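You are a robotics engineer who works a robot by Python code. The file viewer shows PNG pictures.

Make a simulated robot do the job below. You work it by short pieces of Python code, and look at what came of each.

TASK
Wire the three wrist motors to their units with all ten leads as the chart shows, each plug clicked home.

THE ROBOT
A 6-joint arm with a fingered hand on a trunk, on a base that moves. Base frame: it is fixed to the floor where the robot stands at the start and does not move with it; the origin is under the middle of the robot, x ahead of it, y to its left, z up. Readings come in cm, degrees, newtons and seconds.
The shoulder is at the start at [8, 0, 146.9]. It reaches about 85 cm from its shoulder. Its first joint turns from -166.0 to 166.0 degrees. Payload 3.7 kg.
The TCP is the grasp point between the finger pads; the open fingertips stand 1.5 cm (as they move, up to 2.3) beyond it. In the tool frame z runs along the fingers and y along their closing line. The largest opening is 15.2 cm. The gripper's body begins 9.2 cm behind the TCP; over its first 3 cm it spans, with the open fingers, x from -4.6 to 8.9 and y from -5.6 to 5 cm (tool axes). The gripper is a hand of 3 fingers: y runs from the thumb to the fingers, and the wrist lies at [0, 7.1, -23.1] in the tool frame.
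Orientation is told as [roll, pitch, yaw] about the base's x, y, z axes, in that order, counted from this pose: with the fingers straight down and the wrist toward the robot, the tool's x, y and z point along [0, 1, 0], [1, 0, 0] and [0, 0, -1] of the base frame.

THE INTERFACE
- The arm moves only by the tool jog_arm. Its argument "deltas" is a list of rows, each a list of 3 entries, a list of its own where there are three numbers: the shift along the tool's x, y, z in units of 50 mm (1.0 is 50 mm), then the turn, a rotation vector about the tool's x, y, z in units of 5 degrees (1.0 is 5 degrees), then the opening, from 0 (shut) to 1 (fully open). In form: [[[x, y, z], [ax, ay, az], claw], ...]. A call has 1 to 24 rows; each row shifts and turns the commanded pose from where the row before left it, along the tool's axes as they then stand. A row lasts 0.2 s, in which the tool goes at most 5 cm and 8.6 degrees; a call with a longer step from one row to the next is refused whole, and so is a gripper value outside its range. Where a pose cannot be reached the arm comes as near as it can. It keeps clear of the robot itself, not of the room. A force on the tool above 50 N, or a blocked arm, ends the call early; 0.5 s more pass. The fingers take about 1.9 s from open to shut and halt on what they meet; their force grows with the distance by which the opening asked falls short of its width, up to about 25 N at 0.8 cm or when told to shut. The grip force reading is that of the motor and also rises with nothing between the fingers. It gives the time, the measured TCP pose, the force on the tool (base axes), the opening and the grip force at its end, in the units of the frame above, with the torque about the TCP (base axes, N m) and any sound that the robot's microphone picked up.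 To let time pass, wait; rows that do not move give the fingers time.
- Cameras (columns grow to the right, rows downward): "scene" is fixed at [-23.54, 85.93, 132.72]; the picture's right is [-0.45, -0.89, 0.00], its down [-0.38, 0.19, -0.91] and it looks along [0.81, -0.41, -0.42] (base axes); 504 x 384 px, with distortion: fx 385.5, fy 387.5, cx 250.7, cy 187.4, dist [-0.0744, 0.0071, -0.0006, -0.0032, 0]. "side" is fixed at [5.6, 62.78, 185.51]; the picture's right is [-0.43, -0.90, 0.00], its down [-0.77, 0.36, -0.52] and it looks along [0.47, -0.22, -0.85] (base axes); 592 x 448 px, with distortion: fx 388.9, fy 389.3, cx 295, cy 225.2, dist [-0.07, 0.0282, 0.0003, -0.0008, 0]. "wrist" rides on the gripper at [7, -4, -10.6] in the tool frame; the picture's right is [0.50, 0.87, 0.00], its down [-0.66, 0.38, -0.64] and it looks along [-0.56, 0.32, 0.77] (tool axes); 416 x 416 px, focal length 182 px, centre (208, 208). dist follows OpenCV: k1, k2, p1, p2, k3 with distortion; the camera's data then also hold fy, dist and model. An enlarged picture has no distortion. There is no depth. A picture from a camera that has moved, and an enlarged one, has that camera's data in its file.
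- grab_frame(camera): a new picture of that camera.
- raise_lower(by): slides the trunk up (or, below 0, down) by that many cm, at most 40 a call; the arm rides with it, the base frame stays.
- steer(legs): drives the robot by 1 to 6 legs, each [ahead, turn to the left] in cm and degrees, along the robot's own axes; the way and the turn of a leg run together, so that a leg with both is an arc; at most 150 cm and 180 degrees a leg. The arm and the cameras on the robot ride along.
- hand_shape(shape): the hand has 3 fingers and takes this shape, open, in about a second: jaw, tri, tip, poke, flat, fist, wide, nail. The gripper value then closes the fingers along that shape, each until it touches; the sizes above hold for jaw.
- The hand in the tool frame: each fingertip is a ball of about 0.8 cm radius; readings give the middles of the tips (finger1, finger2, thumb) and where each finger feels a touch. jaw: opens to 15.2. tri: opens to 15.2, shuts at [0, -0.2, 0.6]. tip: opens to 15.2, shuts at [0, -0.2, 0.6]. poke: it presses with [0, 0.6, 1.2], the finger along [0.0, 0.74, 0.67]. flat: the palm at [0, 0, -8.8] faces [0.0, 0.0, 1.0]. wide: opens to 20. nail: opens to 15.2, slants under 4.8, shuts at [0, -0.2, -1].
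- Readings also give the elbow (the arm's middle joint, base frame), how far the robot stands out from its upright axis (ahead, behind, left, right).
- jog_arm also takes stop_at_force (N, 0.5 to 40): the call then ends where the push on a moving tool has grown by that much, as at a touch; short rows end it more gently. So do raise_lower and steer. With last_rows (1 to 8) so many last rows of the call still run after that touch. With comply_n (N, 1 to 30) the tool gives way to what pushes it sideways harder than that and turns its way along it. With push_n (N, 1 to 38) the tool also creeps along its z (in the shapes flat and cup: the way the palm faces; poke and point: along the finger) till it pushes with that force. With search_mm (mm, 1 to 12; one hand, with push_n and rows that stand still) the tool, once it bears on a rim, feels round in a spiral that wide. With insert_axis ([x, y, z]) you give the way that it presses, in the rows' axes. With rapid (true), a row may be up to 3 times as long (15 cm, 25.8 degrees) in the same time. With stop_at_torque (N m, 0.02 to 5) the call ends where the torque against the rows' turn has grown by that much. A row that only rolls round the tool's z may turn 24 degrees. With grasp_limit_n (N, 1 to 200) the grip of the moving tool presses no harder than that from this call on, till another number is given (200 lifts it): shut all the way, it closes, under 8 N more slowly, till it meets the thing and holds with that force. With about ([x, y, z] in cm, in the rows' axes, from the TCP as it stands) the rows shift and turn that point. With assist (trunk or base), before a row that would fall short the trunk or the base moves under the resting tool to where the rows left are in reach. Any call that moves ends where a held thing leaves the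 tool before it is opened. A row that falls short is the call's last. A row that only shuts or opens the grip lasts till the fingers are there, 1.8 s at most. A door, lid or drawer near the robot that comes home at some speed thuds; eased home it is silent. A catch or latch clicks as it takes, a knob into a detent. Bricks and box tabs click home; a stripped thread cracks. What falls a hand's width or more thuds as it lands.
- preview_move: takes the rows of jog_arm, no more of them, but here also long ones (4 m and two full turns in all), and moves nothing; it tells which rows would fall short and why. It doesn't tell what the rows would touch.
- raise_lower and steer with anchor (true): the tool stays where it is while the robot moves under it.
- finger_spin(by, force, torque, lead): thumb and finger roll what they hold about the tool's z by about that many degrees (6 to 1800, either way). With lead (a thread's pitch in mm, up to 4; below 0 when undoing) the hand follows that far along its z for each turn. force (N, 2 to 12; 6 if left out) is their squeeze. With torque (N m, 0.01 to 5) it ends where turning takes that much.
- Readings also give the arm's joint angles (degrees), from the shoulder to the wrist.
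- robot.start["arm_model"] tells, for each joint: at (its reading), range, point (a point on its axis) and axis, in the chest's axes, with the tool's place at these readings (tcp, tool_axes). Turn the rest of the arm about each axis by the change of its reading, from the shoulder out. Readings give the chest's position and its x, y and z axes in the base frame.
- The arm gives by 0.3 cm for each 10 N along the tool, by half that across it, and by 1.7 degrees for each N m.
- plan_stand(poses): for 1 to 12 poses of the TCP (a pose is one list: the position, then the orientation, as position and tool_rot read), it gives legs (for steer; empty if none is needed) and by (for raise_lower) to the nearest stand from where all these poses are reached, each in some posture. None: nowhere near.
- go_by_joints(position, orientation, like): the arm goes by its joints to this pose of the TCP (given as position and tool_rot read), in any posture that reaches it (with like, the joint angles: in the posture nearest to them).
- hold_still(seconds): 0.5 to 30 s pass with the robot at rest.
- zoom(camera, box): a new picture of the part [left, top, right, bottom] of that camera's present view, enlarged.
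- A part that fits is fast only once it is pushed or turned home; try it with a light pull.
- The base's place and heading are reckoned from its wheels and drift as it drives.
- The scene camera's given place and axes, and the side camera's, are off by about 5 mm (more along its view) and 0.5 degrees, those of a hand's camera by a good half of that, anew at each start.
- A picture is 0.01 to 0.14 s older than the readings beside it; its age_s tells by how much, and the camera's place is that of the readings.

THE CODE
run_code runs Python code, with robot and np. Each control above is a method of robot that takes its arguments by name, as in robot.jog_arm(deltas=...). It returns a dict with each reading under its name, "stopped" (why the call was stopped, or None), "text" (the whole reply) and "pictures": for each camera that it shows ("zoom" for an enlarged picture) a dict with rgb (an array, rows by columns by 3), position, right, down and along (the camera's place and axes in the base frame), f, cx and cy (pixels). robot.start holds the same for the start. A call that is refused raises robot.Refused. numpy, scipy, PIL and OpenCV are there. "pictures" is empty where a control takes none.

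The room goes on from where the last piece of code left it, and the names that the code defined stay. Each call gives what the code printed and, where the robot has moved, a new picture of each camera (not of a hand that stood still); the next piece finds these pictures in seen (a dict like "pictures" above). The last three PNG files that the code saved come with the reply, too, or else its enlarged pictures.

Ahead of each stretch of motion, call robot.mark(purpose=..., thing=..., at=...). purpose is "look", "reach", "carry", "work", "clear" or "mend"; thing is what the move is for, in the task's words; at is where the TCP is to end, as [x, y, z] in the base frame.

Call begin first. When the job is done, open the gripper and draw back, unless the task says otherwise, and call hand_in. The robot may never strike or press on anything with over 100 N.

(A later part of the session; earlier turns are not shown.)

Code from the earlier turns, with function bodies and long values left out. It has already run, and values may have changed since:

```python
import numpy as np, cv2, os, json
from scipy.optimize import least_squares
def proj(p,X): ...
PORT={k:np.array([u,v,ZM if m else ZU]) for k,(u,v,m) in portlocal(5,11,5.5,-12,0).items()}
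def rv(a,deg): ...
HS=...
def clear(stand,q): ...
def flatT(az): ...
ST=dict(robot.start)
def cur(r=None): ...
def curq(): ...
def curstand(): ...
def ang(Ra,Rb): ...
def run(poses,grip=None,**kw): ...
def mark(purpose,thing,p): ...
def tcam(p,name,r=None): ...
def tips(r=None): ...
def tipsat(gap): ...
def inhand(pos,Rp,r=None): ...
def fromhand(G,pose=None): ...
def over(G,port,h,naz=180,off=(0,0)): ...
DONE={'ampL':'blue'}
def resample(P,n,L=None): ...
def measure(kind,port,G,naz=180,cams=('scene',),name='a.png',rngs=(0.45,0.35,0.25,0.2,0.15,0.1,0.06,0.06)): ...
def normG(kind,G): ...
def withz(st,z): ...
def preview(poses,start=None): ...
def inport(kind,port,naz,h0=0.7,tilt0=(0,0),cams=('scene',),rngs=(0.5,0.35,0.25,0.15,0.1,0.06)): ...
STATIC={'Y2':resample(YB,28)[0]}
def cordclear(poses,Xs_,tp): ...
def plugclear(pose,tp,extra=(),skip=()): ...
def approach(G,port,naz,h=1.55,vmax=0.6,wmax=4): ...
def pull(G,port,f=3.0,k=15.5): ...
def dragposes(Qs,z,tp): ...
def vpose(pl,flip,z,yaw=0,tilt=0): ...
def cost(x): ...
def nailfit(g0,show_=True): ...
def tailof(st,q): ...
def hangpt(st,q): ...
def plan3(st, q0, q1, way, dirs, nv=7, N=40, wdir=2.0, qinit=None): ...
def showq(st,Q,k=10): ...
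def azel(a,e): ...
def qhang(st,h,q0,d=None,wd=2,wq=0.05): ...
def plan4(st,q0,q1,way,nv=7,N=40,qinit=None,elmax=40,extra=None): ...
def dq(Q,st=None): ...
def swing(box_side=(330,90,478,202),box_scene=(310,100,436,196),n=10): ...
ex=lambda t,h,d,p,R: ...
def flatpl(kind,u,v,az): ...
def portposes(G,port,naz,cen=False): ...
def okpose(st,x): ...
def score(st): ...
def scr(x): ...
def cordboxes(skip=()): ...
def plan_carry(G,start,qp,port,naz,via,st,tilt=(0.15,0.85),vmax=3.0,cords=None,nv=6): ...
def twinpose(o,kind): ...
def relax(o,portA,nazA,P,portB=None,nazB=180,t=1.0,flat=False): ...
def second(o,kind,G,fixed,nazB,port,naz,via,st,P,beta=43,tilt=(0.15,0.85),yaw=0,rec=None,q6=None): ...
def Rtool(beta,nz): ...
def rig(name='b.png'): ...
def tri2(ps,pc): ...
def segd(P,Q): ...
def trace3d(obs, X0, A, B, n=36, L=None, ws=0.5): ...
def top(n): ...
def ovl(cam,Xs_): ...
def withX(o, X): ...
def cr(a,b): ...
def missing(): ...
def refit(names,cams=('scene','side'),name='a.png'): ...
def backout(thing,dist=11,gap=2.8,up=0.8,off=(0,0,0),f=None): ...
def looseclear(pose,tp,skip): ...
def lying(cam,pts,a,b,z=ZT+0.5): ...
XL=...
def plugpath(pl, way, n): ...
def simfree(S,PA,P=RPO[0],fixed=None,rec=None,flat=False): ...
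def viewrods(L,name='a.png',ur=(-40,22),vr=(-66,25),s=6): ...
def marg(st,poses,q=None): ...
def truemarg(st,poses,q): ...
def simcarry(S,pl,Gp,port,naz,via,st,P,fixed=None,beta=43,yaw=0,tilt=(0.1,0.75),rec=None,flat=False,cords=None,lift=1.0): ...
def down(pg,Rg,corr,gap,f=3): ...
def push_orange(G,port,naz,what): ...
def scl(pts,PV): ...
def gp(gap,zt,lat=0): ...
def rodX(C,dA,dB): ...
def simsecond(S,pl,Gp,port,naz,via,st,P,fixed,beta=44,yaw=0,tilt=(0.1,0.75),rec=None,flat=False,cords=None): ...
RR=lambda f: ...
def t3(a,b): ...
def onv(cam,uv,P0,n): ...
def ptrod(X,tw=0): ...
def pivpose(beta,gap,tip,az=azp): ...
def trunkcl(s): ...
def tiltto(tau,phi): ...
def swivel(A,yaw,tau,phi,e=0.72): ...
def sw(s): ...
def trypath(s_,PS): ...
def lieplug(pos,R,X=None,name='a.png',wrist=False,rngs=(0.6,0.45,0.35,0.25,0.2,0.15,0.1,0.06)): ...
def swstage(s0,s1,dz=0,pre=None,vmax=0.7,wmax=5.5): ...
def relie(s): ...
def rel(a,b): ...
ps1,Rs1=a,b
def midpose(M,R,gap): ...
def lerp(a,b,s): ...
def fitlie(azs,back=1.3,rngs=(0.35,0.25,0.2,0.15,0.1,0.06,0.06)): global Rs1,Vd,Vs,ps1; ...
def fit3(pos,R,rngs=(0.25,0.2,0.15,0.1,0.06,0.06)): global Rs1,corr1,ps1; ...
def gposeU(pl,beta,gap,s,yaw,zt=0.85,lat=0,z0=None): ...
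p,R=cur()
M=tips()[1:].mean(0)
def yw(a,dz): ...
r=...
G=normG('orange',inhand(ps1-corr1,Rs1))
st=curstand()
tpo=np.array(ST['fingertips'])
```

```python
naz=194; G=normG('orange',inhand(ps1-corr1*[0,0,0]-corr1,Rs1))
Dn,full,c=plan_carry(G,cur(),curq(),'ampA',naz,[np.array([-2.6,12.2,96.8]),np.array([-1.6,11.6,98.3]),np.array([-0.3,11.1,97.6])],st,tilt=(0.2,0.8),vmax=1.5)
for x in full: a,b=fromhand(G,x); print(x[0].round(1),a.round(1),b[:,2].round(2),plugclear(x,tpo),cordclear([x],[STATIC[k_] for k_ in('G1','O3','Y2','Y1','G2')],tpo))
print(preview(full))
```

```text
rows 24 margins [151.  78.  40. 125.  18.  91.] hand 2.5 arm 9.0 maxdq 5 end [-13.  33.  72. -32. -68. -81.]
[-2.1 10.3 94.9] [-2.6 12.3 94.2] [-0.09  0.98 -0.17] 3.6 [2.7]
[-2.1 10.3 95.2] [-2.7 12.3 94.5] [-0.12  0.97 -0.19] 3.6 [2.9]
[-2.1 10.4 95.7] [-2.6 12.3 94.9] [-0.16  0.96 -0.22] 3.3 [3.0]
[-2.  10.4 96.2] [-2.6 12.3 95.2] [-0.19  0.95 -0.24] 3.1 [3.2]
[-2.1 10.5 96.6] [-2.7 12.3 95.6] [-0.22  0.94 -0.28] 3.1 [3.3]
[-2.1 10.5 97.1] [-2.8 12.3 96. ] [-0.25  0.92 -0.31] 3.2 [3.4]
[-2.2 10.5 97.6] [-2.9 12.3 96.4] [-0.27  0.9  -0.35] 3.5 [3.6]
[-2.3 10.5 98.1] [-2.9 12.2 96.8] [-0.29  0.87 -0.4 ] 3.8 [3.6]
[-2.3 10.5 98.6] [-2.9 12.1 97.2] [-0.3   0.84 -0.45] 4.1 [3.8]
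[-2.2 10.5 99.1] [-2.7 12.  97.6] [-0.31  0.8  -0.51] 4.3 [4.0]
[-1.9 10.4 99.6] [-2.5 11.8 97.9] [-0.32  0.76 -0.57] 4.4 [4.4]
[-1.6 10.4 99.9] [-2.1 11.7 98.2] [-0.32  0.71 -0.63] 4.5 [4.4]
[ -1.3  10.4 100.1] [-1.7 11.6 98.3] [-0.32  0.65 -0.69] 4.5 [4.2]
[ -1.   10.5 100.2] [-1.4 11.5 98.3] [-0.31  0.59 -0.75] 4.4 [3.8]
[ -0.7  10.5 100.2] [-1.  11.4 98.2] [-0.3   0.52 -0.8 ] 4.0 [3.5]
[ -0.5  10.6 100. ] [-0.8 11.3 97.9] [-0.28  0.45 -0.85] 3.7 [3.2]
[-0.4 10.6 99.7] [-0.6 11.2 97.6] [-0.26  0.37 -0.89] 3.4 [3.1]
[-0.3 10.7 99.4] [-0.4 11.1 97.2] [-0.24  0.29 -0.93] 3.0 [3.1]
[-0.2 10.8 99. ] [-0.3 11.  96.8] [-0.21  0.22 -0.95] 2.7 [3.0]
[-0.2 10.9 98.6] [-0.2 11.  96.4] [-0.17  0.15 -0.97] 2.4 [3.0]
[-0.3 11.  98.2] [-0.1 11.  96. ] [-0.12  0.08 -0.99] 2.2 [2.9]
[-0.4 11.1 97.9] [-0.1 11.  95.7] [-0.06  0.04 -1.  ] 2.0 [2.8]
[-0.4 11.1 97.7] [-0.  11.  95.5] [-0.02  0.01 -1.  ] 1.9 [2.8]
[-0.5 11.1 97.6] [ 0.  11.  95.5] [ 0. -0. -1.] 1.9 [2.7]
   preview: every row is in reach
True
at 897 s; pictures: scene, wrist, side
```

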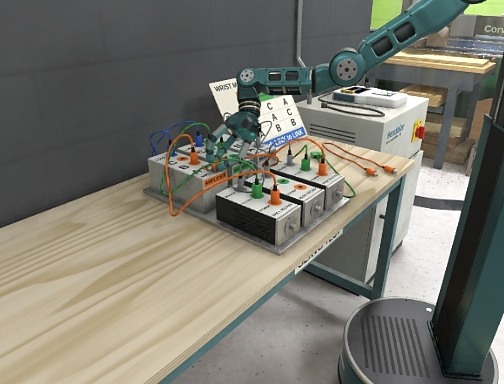

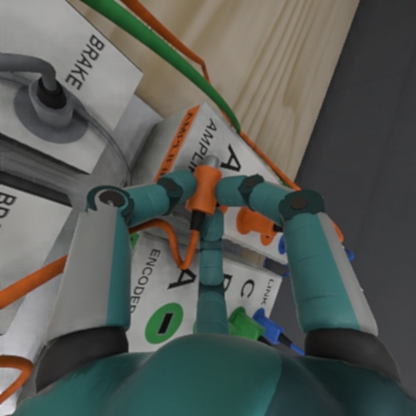

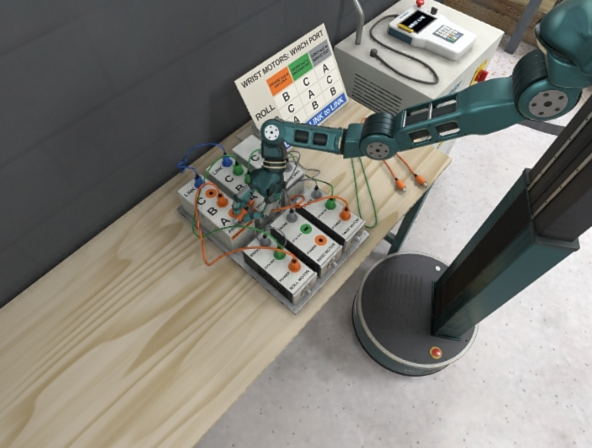

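```python
mark('carry','orange TWIST lead to amplifier A',full[-1][0])
r=run(full); print(r['fingertips'])
G1_,V=measure('orange','ampA',G,naz,cams=('scene','side'),rngs=(0.6,0.45,0.35,0.25,0.2,0.15,0.1,0.06,0.06))
G1_=normG('orange',G1_); print(G1_)
ms,mc=rig()
```

```text
t=902.7 tcp [-0.52 11.07 97.53] F [-0.5 -0.9  0.1] gap 2.37 ff 15.9 q [-13  33  72 -33 -68 -81] zc 139.48 | touch: [[0.83, 0.06, 0.95], [-1.01, 0.43, 0.08], [0.02, -1.65, 0.77]] ; joints allow a turn about the tool's z of: [280.0, -70.0]
   left [0.05 0.02 0.1 ] 0.4
[[0.92, 0.49, 0.29], [-1.29, 0.8, 0.42], [-0.02, -2.17, 0.68]]
cam fix [ 0.08 -0.12 -0.3   0.83 -0.22 -0.17] res 0.006 n 241
  fit moved [-0.23 -0.34  0.17] [ 4.6 -5.2 10.8] res 0.008
  true-reading [ 0.13 -0.08 -0.11] plug-port [0.37 0.21 2.23] tilt/yaw [  6.6  -3.4 -11.1]
(array([ 0.96522525, -0.84098134,  2.24287848]), array([[ 0.46617148,  0.71736315,  0.51775887],
       [-0.80740901,  0.58420143, -0.08245832],
       [-0.36162804, -0.37960346,  0.85154352]]))
at 903 s; pictures: scene, wrist, side, a.png, b.png, c.png
```

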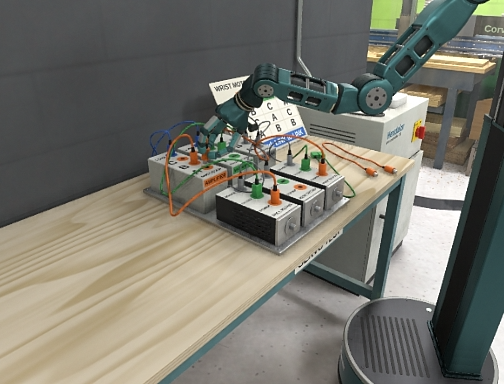

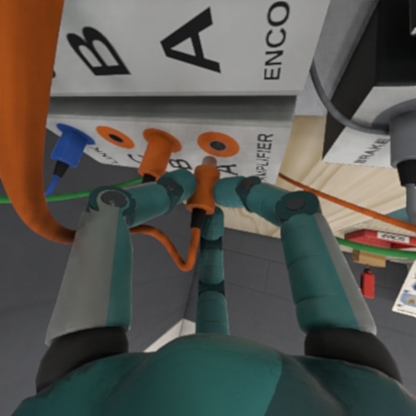

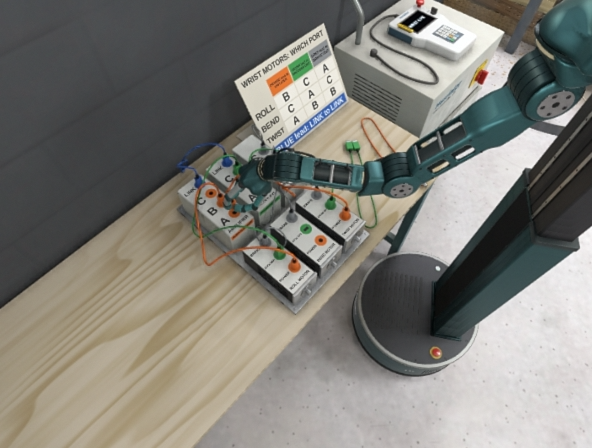

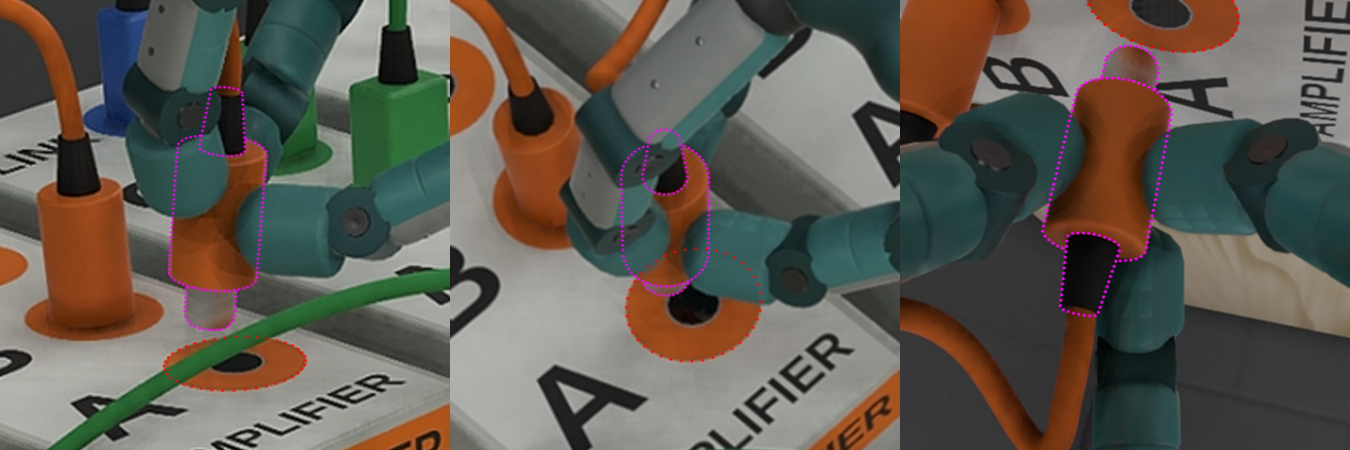

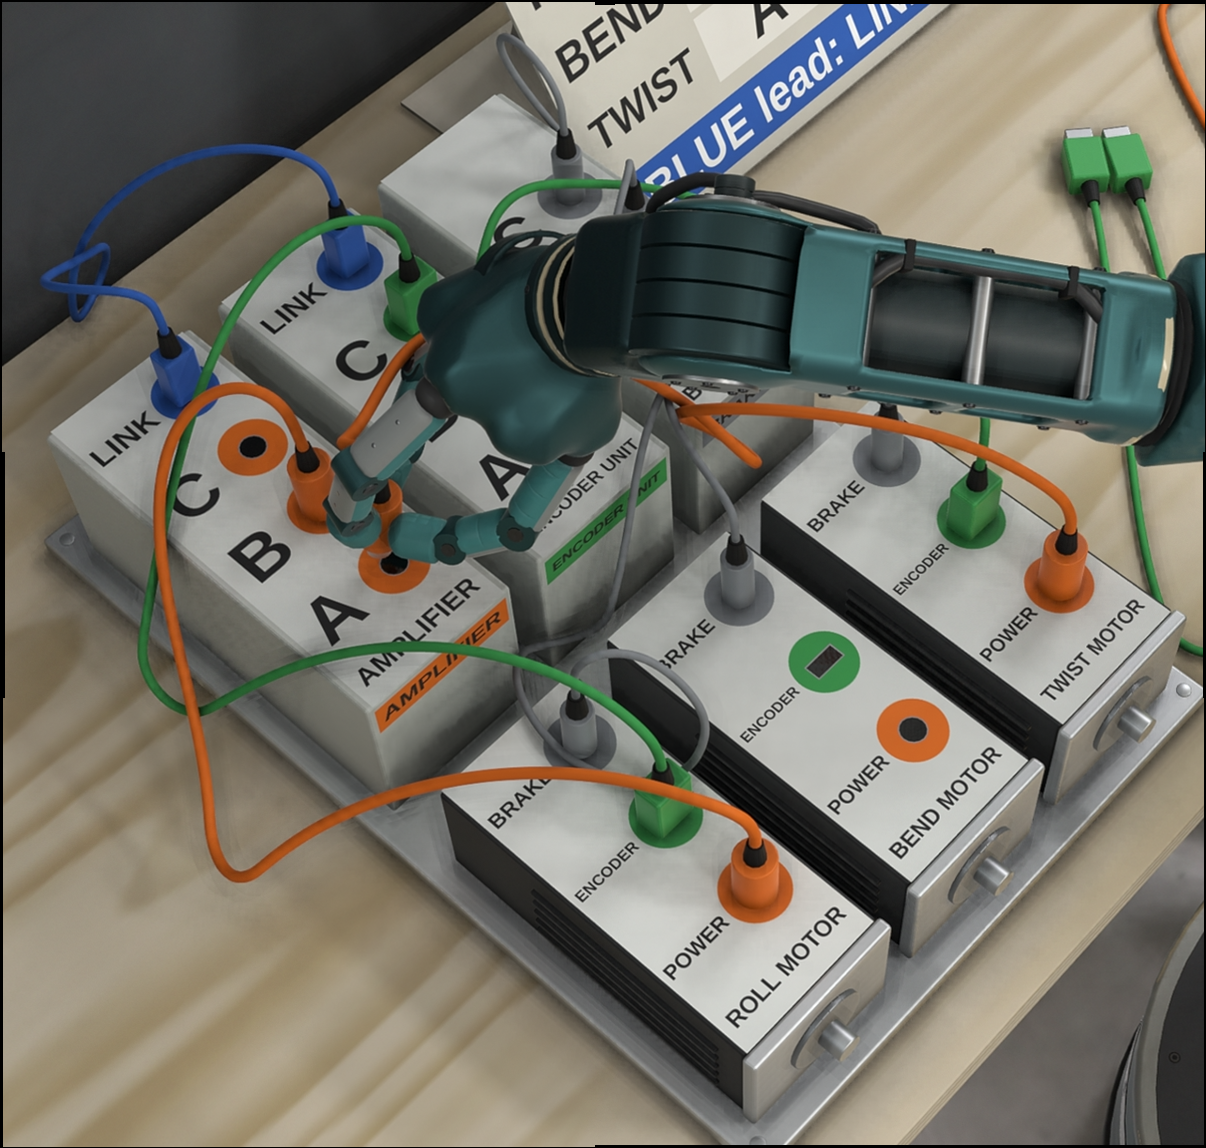

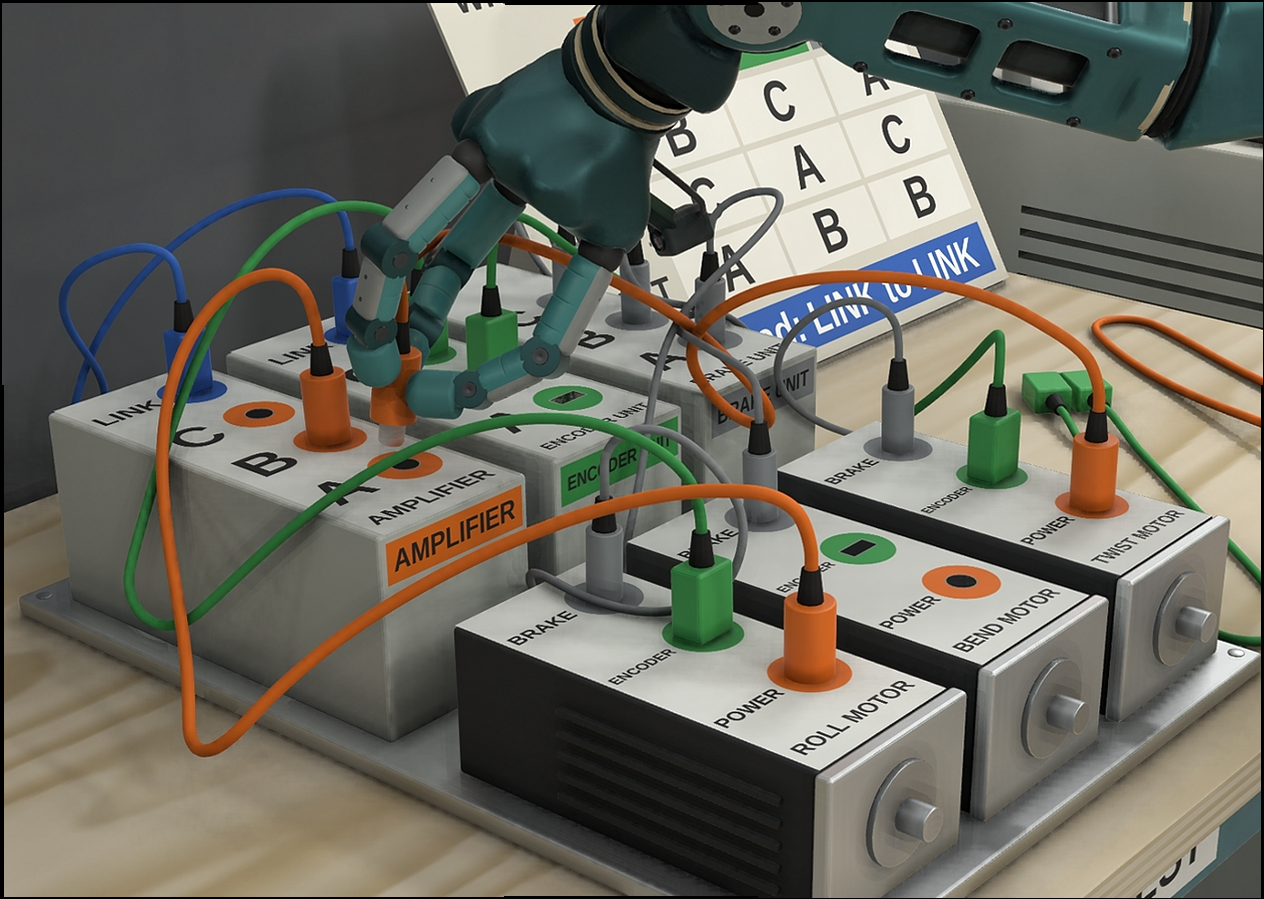

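```python
G=G1_; tpo=np.array(ST['fingertips'])
naz=194+ -0
x=over(G,'ampA',0,naz); print(plugclear(x,tpo),ang(x[1],cur()[1]))
approach(G,'ampA',naz,h=1.55)
G1_,V=measure('orange','ampA',G,naz,cams=('scene','side'))
G1_=normG('orange',G1_); print(G1_,ST['fingertips'])
```

```text
1.8 7.833230205717206
  rows 3 margins [149.  86.  59. 128.  41.  91.] hand 4.9 arm 11.0 maxdq 4 end [-15.  38.  61. -36. -71. -78.]
t=903.5 tcp [-0.74 11.21 96.81] F [-0.6  0.2 -0.7] gap 2.38 ff 15.6 q [-15  39  64 -35 -74 -81] zc 139.48 | touch: [[0.84, -0.03, 0.89], [-0.97, 0.4, 0.06], [0.08, -1.64, 0.57]] ; joints allow a turn about the tool's z of: [140.0, -70.0]
   left [ 0.03 -0.05  0.1 ] 0.29
cam fix [ 0.21 -0.27 -0.23  0.67 -0.17 -0.29] res 0.007 n 259
  fit moved [-0.31  0.2  -0.12] [ 0.4 -0.3  5.1] res 0.009
  true-reading [ 0.29 -0.24 -0.08] plug-port [-0.02  0.1   1.49] tilt/yaw [ 1.1 -0.2 -5.5]
(array([ 0.90079554, -0.82665977,  2.2285559 ]), array([[ 0.46904636,  0.72727878,  0.50105996],
       [-0.8123883 ,  0.57784338, -0.07824503],
       [-0.34644013, -0.3703547 ,  0.8618681 ]])) [[0.92, 0.49, 0.29], [-1.29, 0.8, 0.42], [-0.02, -2.17, 0.68]]
at 904 s; pictures: scene, wrist, side, a.png
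```

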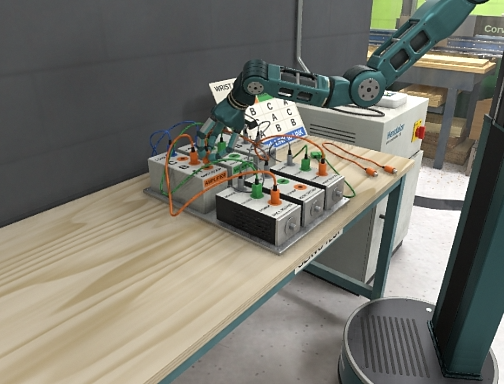

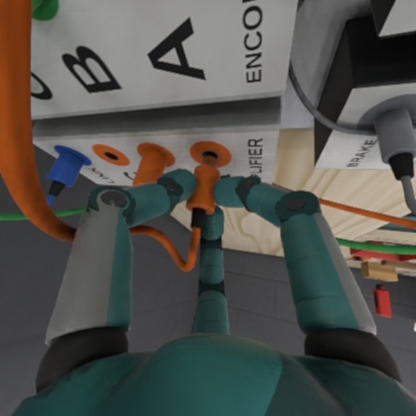

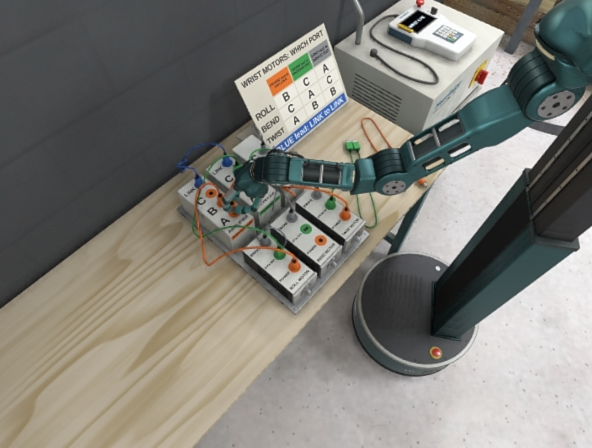

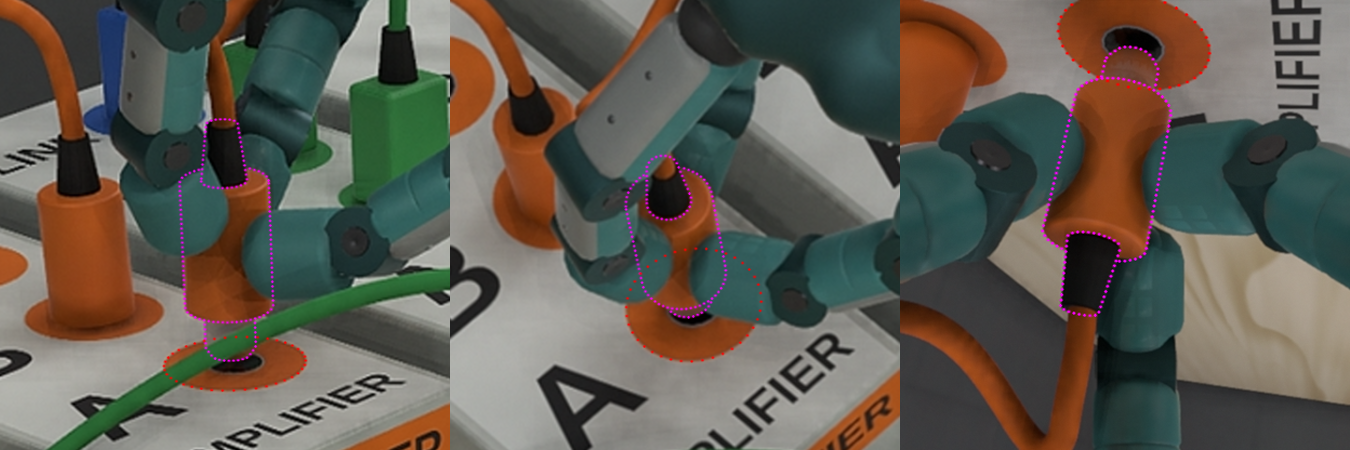

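```python
G=G1_
mark('work','press the orange TWIST plug home at amplifier A',over(G,'ampA',0,naz)[0])
r=run([over(G,'ampA',h,naz) for h in [1.35,1.15,1.0,0.85,0.7,0.55,0.4]],stop_at_force=3.5); d=fromhand(G)[0]-PORT['ampA']; print('   plug-port',d.round(2),ST['fingertips'])
pos_,R_,corr_=inport('orange','ampA',naz,d[2],cams=('scene','side'))
```

```text
t=905.5 tcp [-0.81 11.1  96.06] F [-0.2 -0.5 -0.5] gap 2.38 ff 15.8 q [-15  39  62 -36 -74 -80] zc 139.48 | touch: [[0.8, -0.01, 0.8], [-0.95, 0.32, 0.11], [-0.01, -1.57, 0.62]] ; joints allow a turn about the tool's z of: [80.0, -70.0] ; stopped in row 7: the force on the tool changed by as much as was asked; the commanded pose now lies on the row's line, as far along as the tool got
   left [ 0.11  0.05 -0.34] 0.37
   plug-port [-0.1  -0.06  0.75] [[0.91, 0.5, 0.2], [-1.28, 0.66, 0.36], [-0.02, -2.17, 0.68]]
cam fix [ 0.04 -0.05 -0.31  0.48 -0.13 -0.23] res 0.008 n 249
  h 0.81 tilt [ 0.8 -0.8] off [-0.03 -0.05] top leans [-0.01 -0.01] res 0.012 true-reading [ 0.1  -0.01 -0.2 ]
at 905 s; pictures: scene, wrist, side, a.png
```

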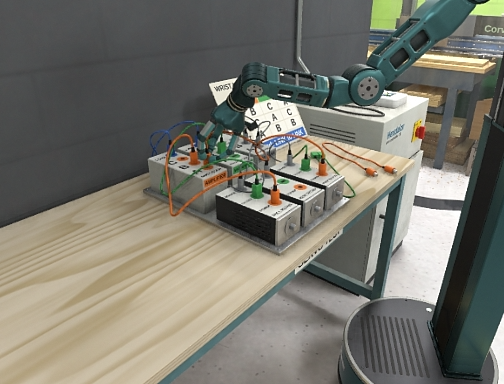

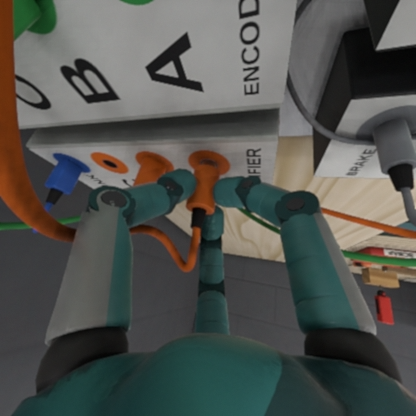

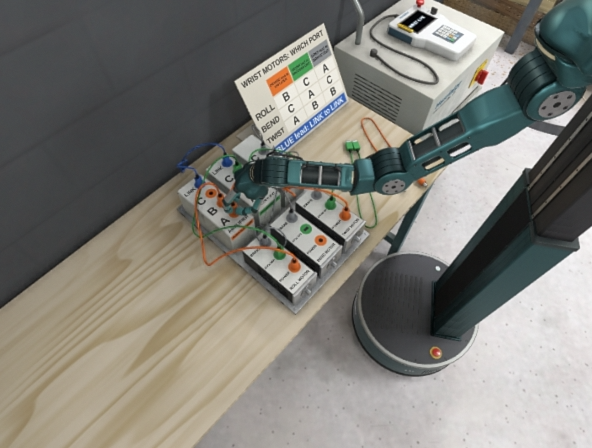

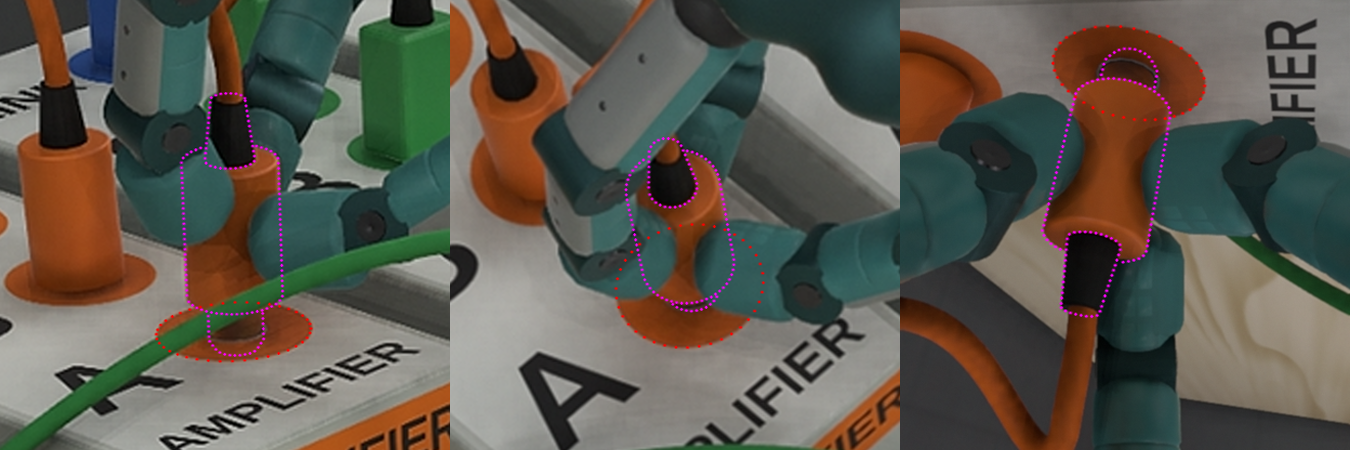

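```python
p,R=cur(); tot=0.8+1.0; n=10
r=run([(p+[0,0,-tot*(i+1)/n],R) for i in range(n)],stop_at_force=17); print(r['fingertips'])
h=(fromhand(G)[0]-PORT['ampA'])[2]; print(h)
pos_,R_,corr_=inport('orange','ampA',naz,0.03 if 'snap' in r['text'] else max(0.1,h),cams=('scene','side'),rngs=(0.3,0.25,0.15,0.1,0.06))
```

```text
t=907.6 tcp [-0.66 10.98 95.3 ] F [-1.8 -1.9 12.9] gap 2.43 ff 16.6 q [-15  39  59 -37 -71 -78] zc 139.44 | touch: [[0.75, -0.13, 0.99], [-1.02, 0.35, 0.13], [0.02, -1.6, 0.62]] ; joints allow a turn about the tool's z of: [60.0, -70.0] ; heard: snap
   left [-0.15  0.12 -1.04] 0.61
[[0.91, 0.5, 0.2], [-1.3, 0.85, 0.47], [-0.02, -2.17, 0.68]]
-0.009984212074684251
cam fix [ 0.01 -0.19 -0.2   0.39 -0.07 -0.19] res 0.007 n 216
  h 0.01 tilt [-0.2 -0.2] off [-0.01 -0.04] top leans [-0.  0.] res 0.007 true-reading [ 0.05 -0.17 -0.12]
at 908 s; pictures: scene, wrist, side, a.png
```

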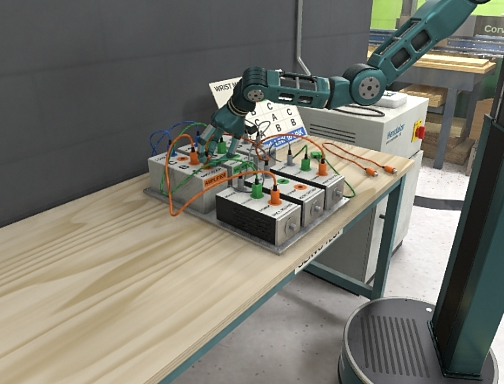

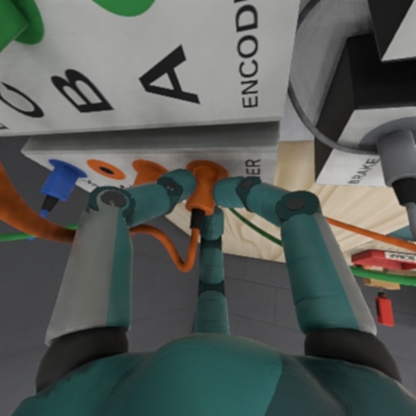

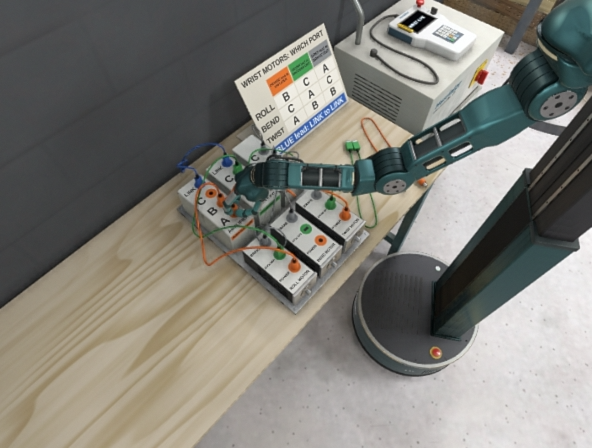

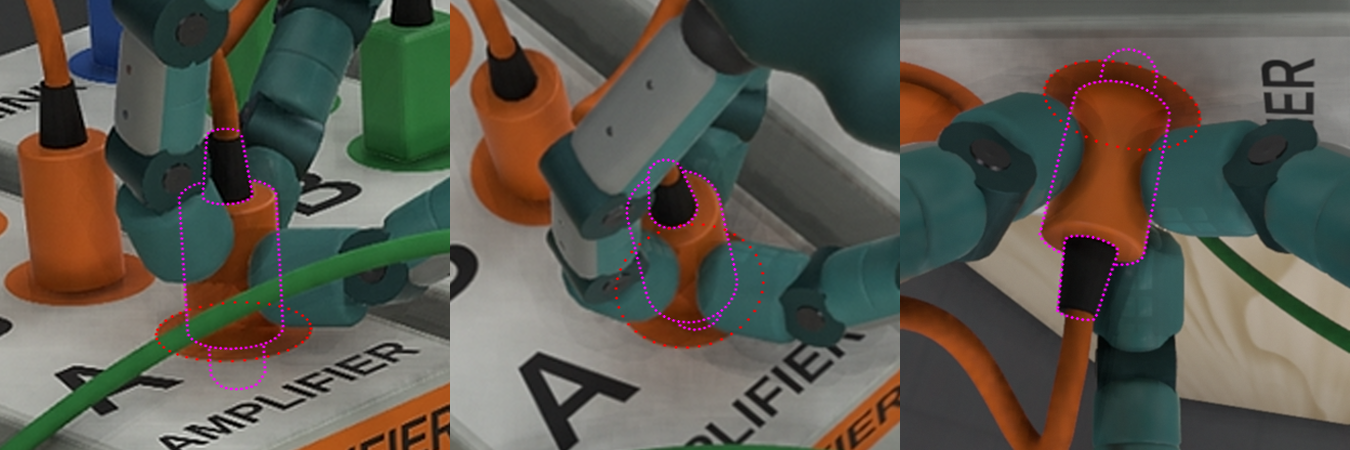

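```python
r=pull(G,'ampA',f=1.5,k=13.5)
pos_,R_,corr_=inport('orange','ampA',naz,0.03,cams=('scene','side'),rngs=(0.3,0.25,0.15,0.1,0.06))
ms,mc=rig()
```

```text
t=908.7 tcp [-0.63 11.19 95.25] F [-0.4 -0.3  0.9] gap 2.42 ff 16.1 q [-15  39  60 -36 -72 -79] zc 139.49 | touch: [[0.85, -0.01, 0.87], [-1.0, 0.47, 0.12], [-0.05, -1.57, 0.63]] ; joints allow a turn about the tool's z of: [70.0, -70.0]
   left [-0.1  -0.28  1.12] 0.61
   pull -0.9 N, hand rose -0.05 of 1.07
cam fix [ 0.16 -0.09 -0.17  0.42 -0.18 -0.14] res 0.009 n 218
  h 0.01 tilt [-0.1 -0.2] off [-0.01 -0.04] top leans [-0.  0.] res 0.008 true-reading [ 0.21 -0.07 -0.07]
at 909 s; pictures: scene, wrist, side, a.png, b.png, c.png
```

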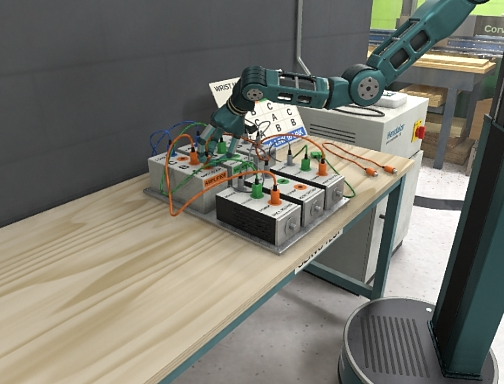

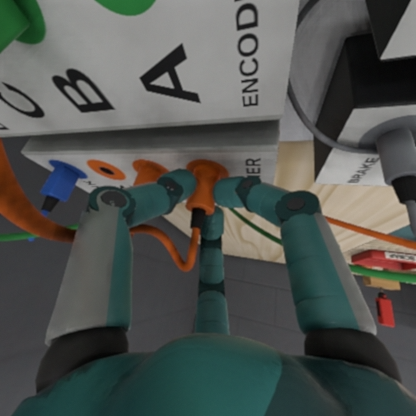

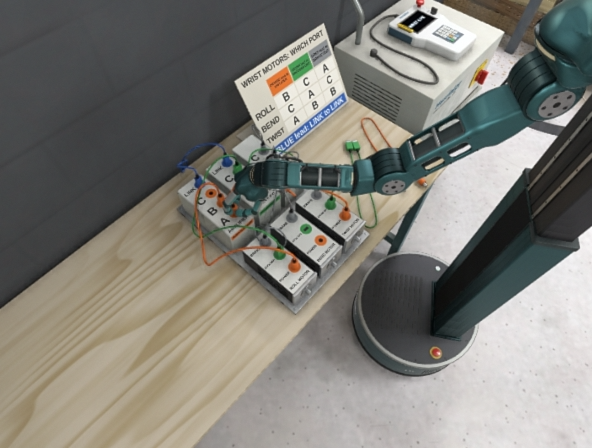

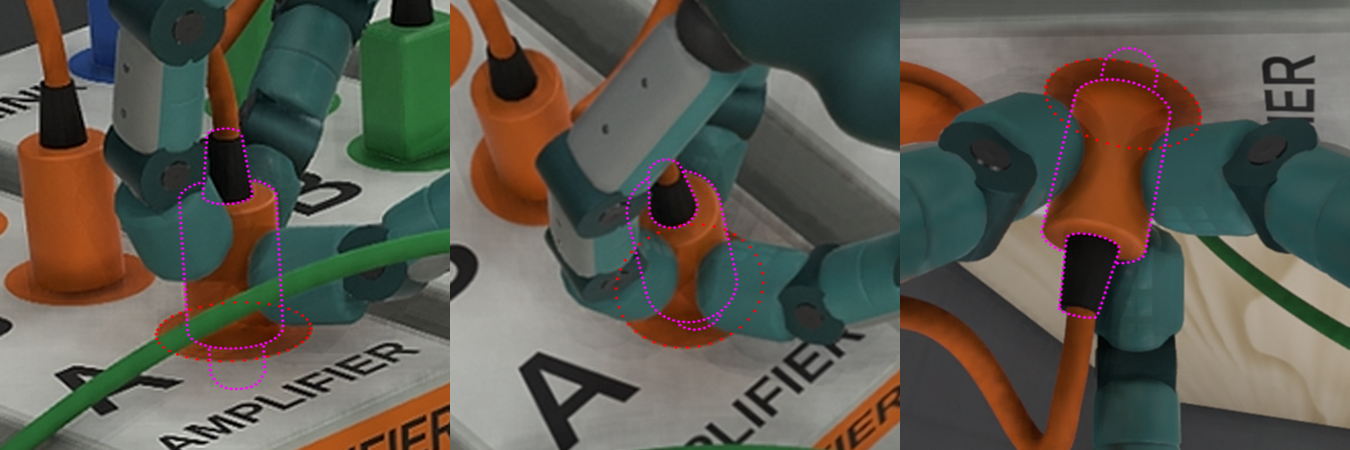

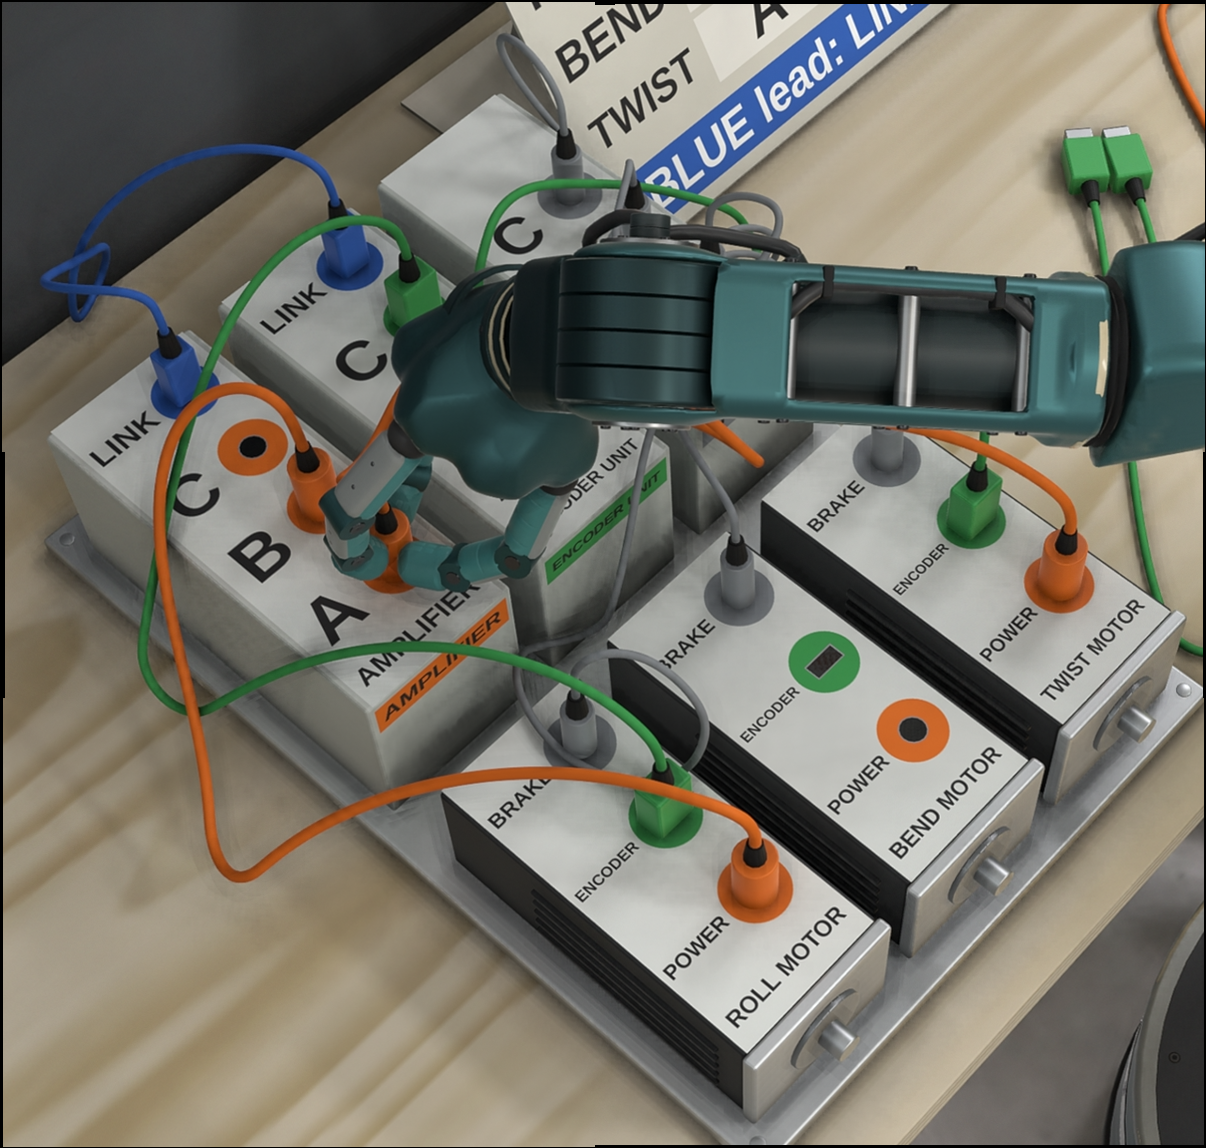

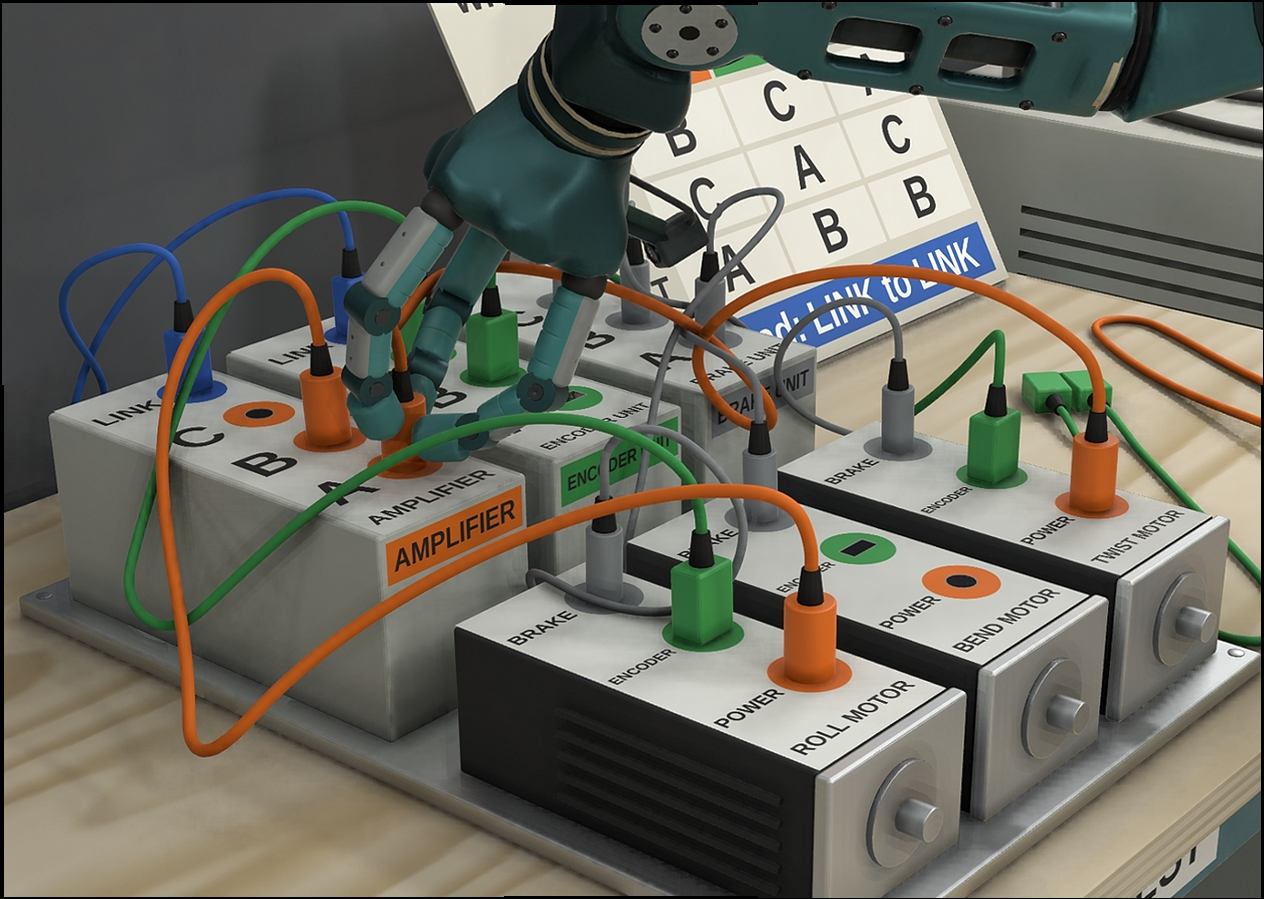

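```python
r=pull(G,'ampA',f=2.0,k=11.5)
pos_,R_,corr_=inport('orange','ampA',naz,0.03,cams=('scene','side'),rngs=(0.3,0.25,0.15,0.1,0.06))
```

```text
t=909.4 tcp [-0.61 11.13 95.39] F [ 0.3 -0.1 -4.3] gap 2.36 ff 16.5 q [-15  39  61 -36 -73 -79] zc 139.44 | touch: [[0.71, -0.03, 0.87], [-0.89, 0.38, 0.22], [-0.04, -1.67, 0.71]] ; joints allow a turn about the tool's z of: [80.0, -70.0]
   left [-0.02  0.06  0.11] 0.14
   pull 4.3 N, hand rose 0.14 of 0.25
cam fix [ 0.02 -0.27 -0.27  0.36 -0.07 -0.27] res 0.007 n 231
  h 0.02 tilt [ 0.4 -0.7] off [-0.02 -0.06] top leans [-0.01 -0.01] res 0.008 true-reading [ 0.08 -0.25 -0.19]
at 909 s; pictures: scene, wrist, side, a.png
```

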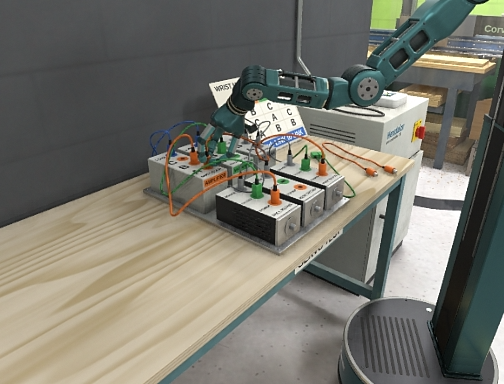

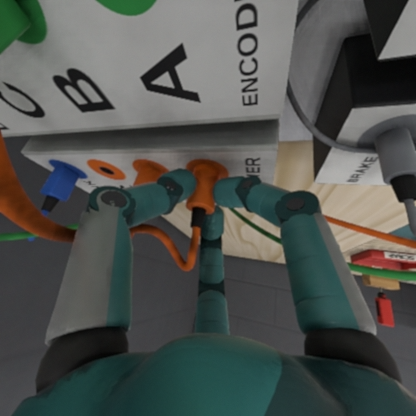

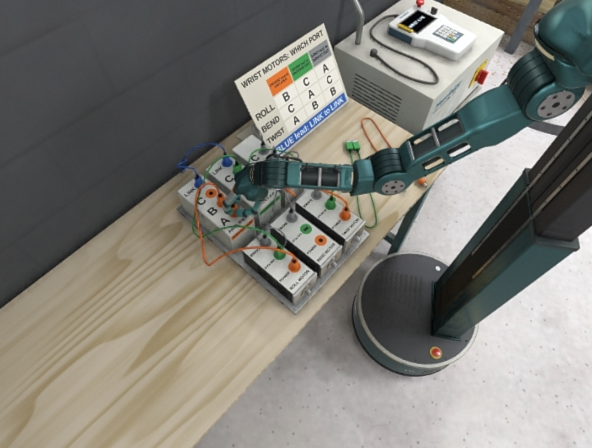

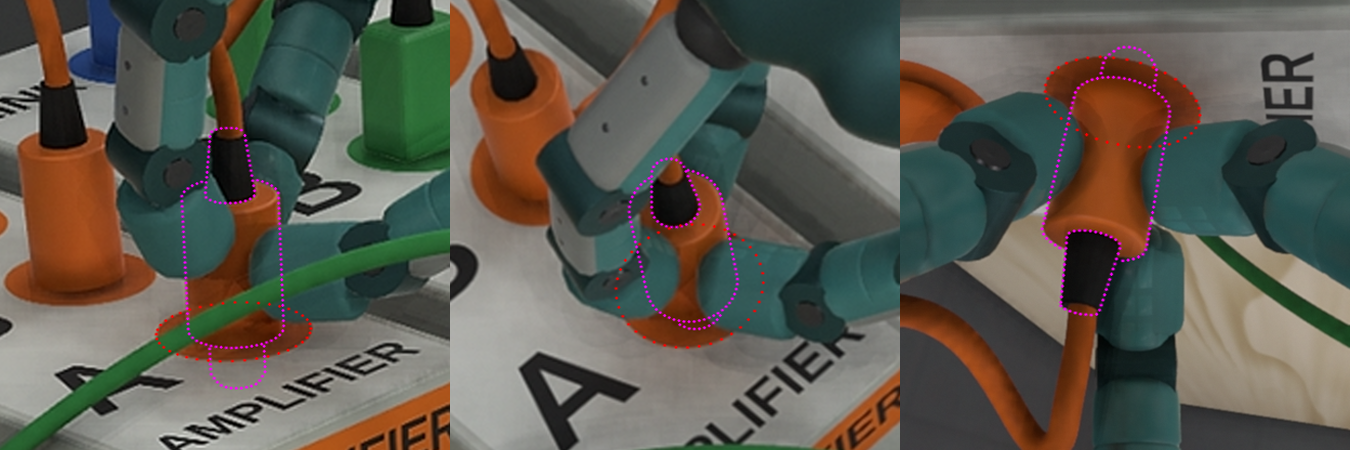

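```python
DONE['ampA']='orange'
w=tcam(robot.grab_frame(camera='wrist')['pictures']['wrist'],'wrist')
ms,mc=rig('x.png')
obs=[(mc,[(403,372),(400,345),(393,322),(410,295),(435,272),(505,268),(550,272),(612,286),(660,305),(700,327)]),(ms,[(385,505),(335,478),(365,445),(390,400)]),(w,[(195,228),(190,255),(186,267),(165,240),(140,229),(72,236),(35,218),(5,160)])]
X0=np.array([[0,11,97.5],[0.5,11,100],[3,9,100.5],[4,5.5,100.5],[2,1,99.5],[-2,-3,97.5],[-4.5,-5,96]])
Xe=np.array([-4.5,-5,96.]); 
def trace_open(obs,X0,n=22,ws=0.35):
    X0=resample(X0,n)[0]
    def rr(x):
        X=np.vstack([X0[0],x.reshape(-1,3)]); D=np.diff(X,axis=0); l=np.linalg.norm(D,axis=1); r=[(l-l.mean())*2,(np.diff(D,axis=0)*ws*0.4).ravel(),(np.diff(D,2,axis=0)*ws).ravel(),(X[-1]-X0[-1])*0.3]
        for cam,P in obs:
            s=np.linalg.norm(X[5]-cam['position'])/cam['f']; r.append((segd(np.array(P,float),proj(cam,X))*s).ravel()*1.5)
        return np.concatenate(r)
    f=least_squares(rr,X0[1:].ravel(),loss='soft_l1',f_scale=0.4,max_nfev=80); return np.vstack([X0[0],f.x.reshape(-1,3)])
XC=trace_open(obs,X0); print(XC.round(1).tolist())
XC2=resample(XC,80)[0]
p,R=cur(); tp3=tipsat(3.2); print(cordclear([(p,R)],[XC2],np.array(ST['fingertips'])))
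for name,d in (('axis',-R[:,2]),('up',np.array([0,0,1.])),('upleft',np.array([-0.2,0.05,1.])),('upfront',np.array([-0.35,-0.1,1.])),('front',np.array([-0.55,-0.1,1.])),('fl',np.array([-0.45,0.15,1.]))):
    d=d/np.linalg.norm(d); P_=[(p+d*s,R) for s in np.arange(0,11,1.)]
    print(name,d.round(2),cordclear(P_,[XC2],tp3),[plugclear(x,tp3) for x in P_[:5]],truemarg(curstand(),P_[::5],curq()))
```

```text
[[0.0, 11.0, 97.5], [-0.4, 11.2, 99.0], [0.1, 11.7, 100.1], [1.3, 12.1, 99.8], [2.1, 11.5, 98.8], [2.4, 10.1, 98.4], [2.4, 8.7, 98.8], [2.8, 7.5, 99.5], [3.3, 6.3, 100.2], [4.0, 5.1, 100.2], [4.5, 4.1, 99.3], [4.7, 3.2, 98.2], [4.9, 1.8, 97.8], [4.9, 0.4, 98.1], [4.4, -0.9, 98.3], [3.5, -1.9, 98.2], [2.3, -2.7, 98.0], [1.0, -3.3, 97.7], [-0.3, -3.9, 97.5], [-1.6, -4.3, 97.1], [-3.0, -4.7, 96.6], [-4.3, -5.0, 96.1]]
[0.5]
axis [-0.28 -0.42  0.86] [0.6, 0.6, 0.8, 0.3, 0.1, 0.5, 1.3, 2.2, 3.1, 3.9, 4.7] [0.0, 0.1, 0.5, 0.7, 1.3] [(42, 60), (32, 76), (23, 89)]
up [0. 0. 1.] [0.6, 0.1, -0.1, -0.1, -0.1, 0.5, 1.4, 2.0, 2.5, 3.2, 3.9] [0.0, 0.0, 0.3, 0.6, 1.0] [(42, 60), (34, 68), (27, 74)]
upleft [-0.2   0.05  0.98] [0.6, 0.2, 0.2, 0.4, 0.6, 0.7, 0.9, 1.4, 2.1, 2.9, 3.8] [0.0, -0.2, -0.0, 0.1, 0.5] [(42, 60), (33, 70), (25, 77)]
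upfront [-0.33 -0.09  0.94] [0.6, 0.4, 0.6, 0.8, 0.9, 1.1, 1.5, 2.1, 2.8, 3.6, 4.4] [0.0, -0.1, -0.0, 0.3, 0.7] [(42, 60), (32, 73), (23, 84)]
front [-0.48 -0.09  0.87] [0.6, 0.6, 0.9, 0.7, 0.8, 1.1, 1.5, 2.2, 2.9, 3.7, 4.6] [0.0, -0.2, -0.2, 0.2, 0.5] [(42, 60), (31, 75), (22, 86)]
fl [-0.41  0.14  0.9 ] [0.6, 0.4, 0.6, 0.0, -0.1, -0.0, 0.3, 1.0, 1.8, 2.7, 3.6] [0.0, -0.4, -0.4, -0.4, -0.1] [(42, 60), (32, 71), (23, 79)]
at 909 s; pictures: x.png, c.png
```

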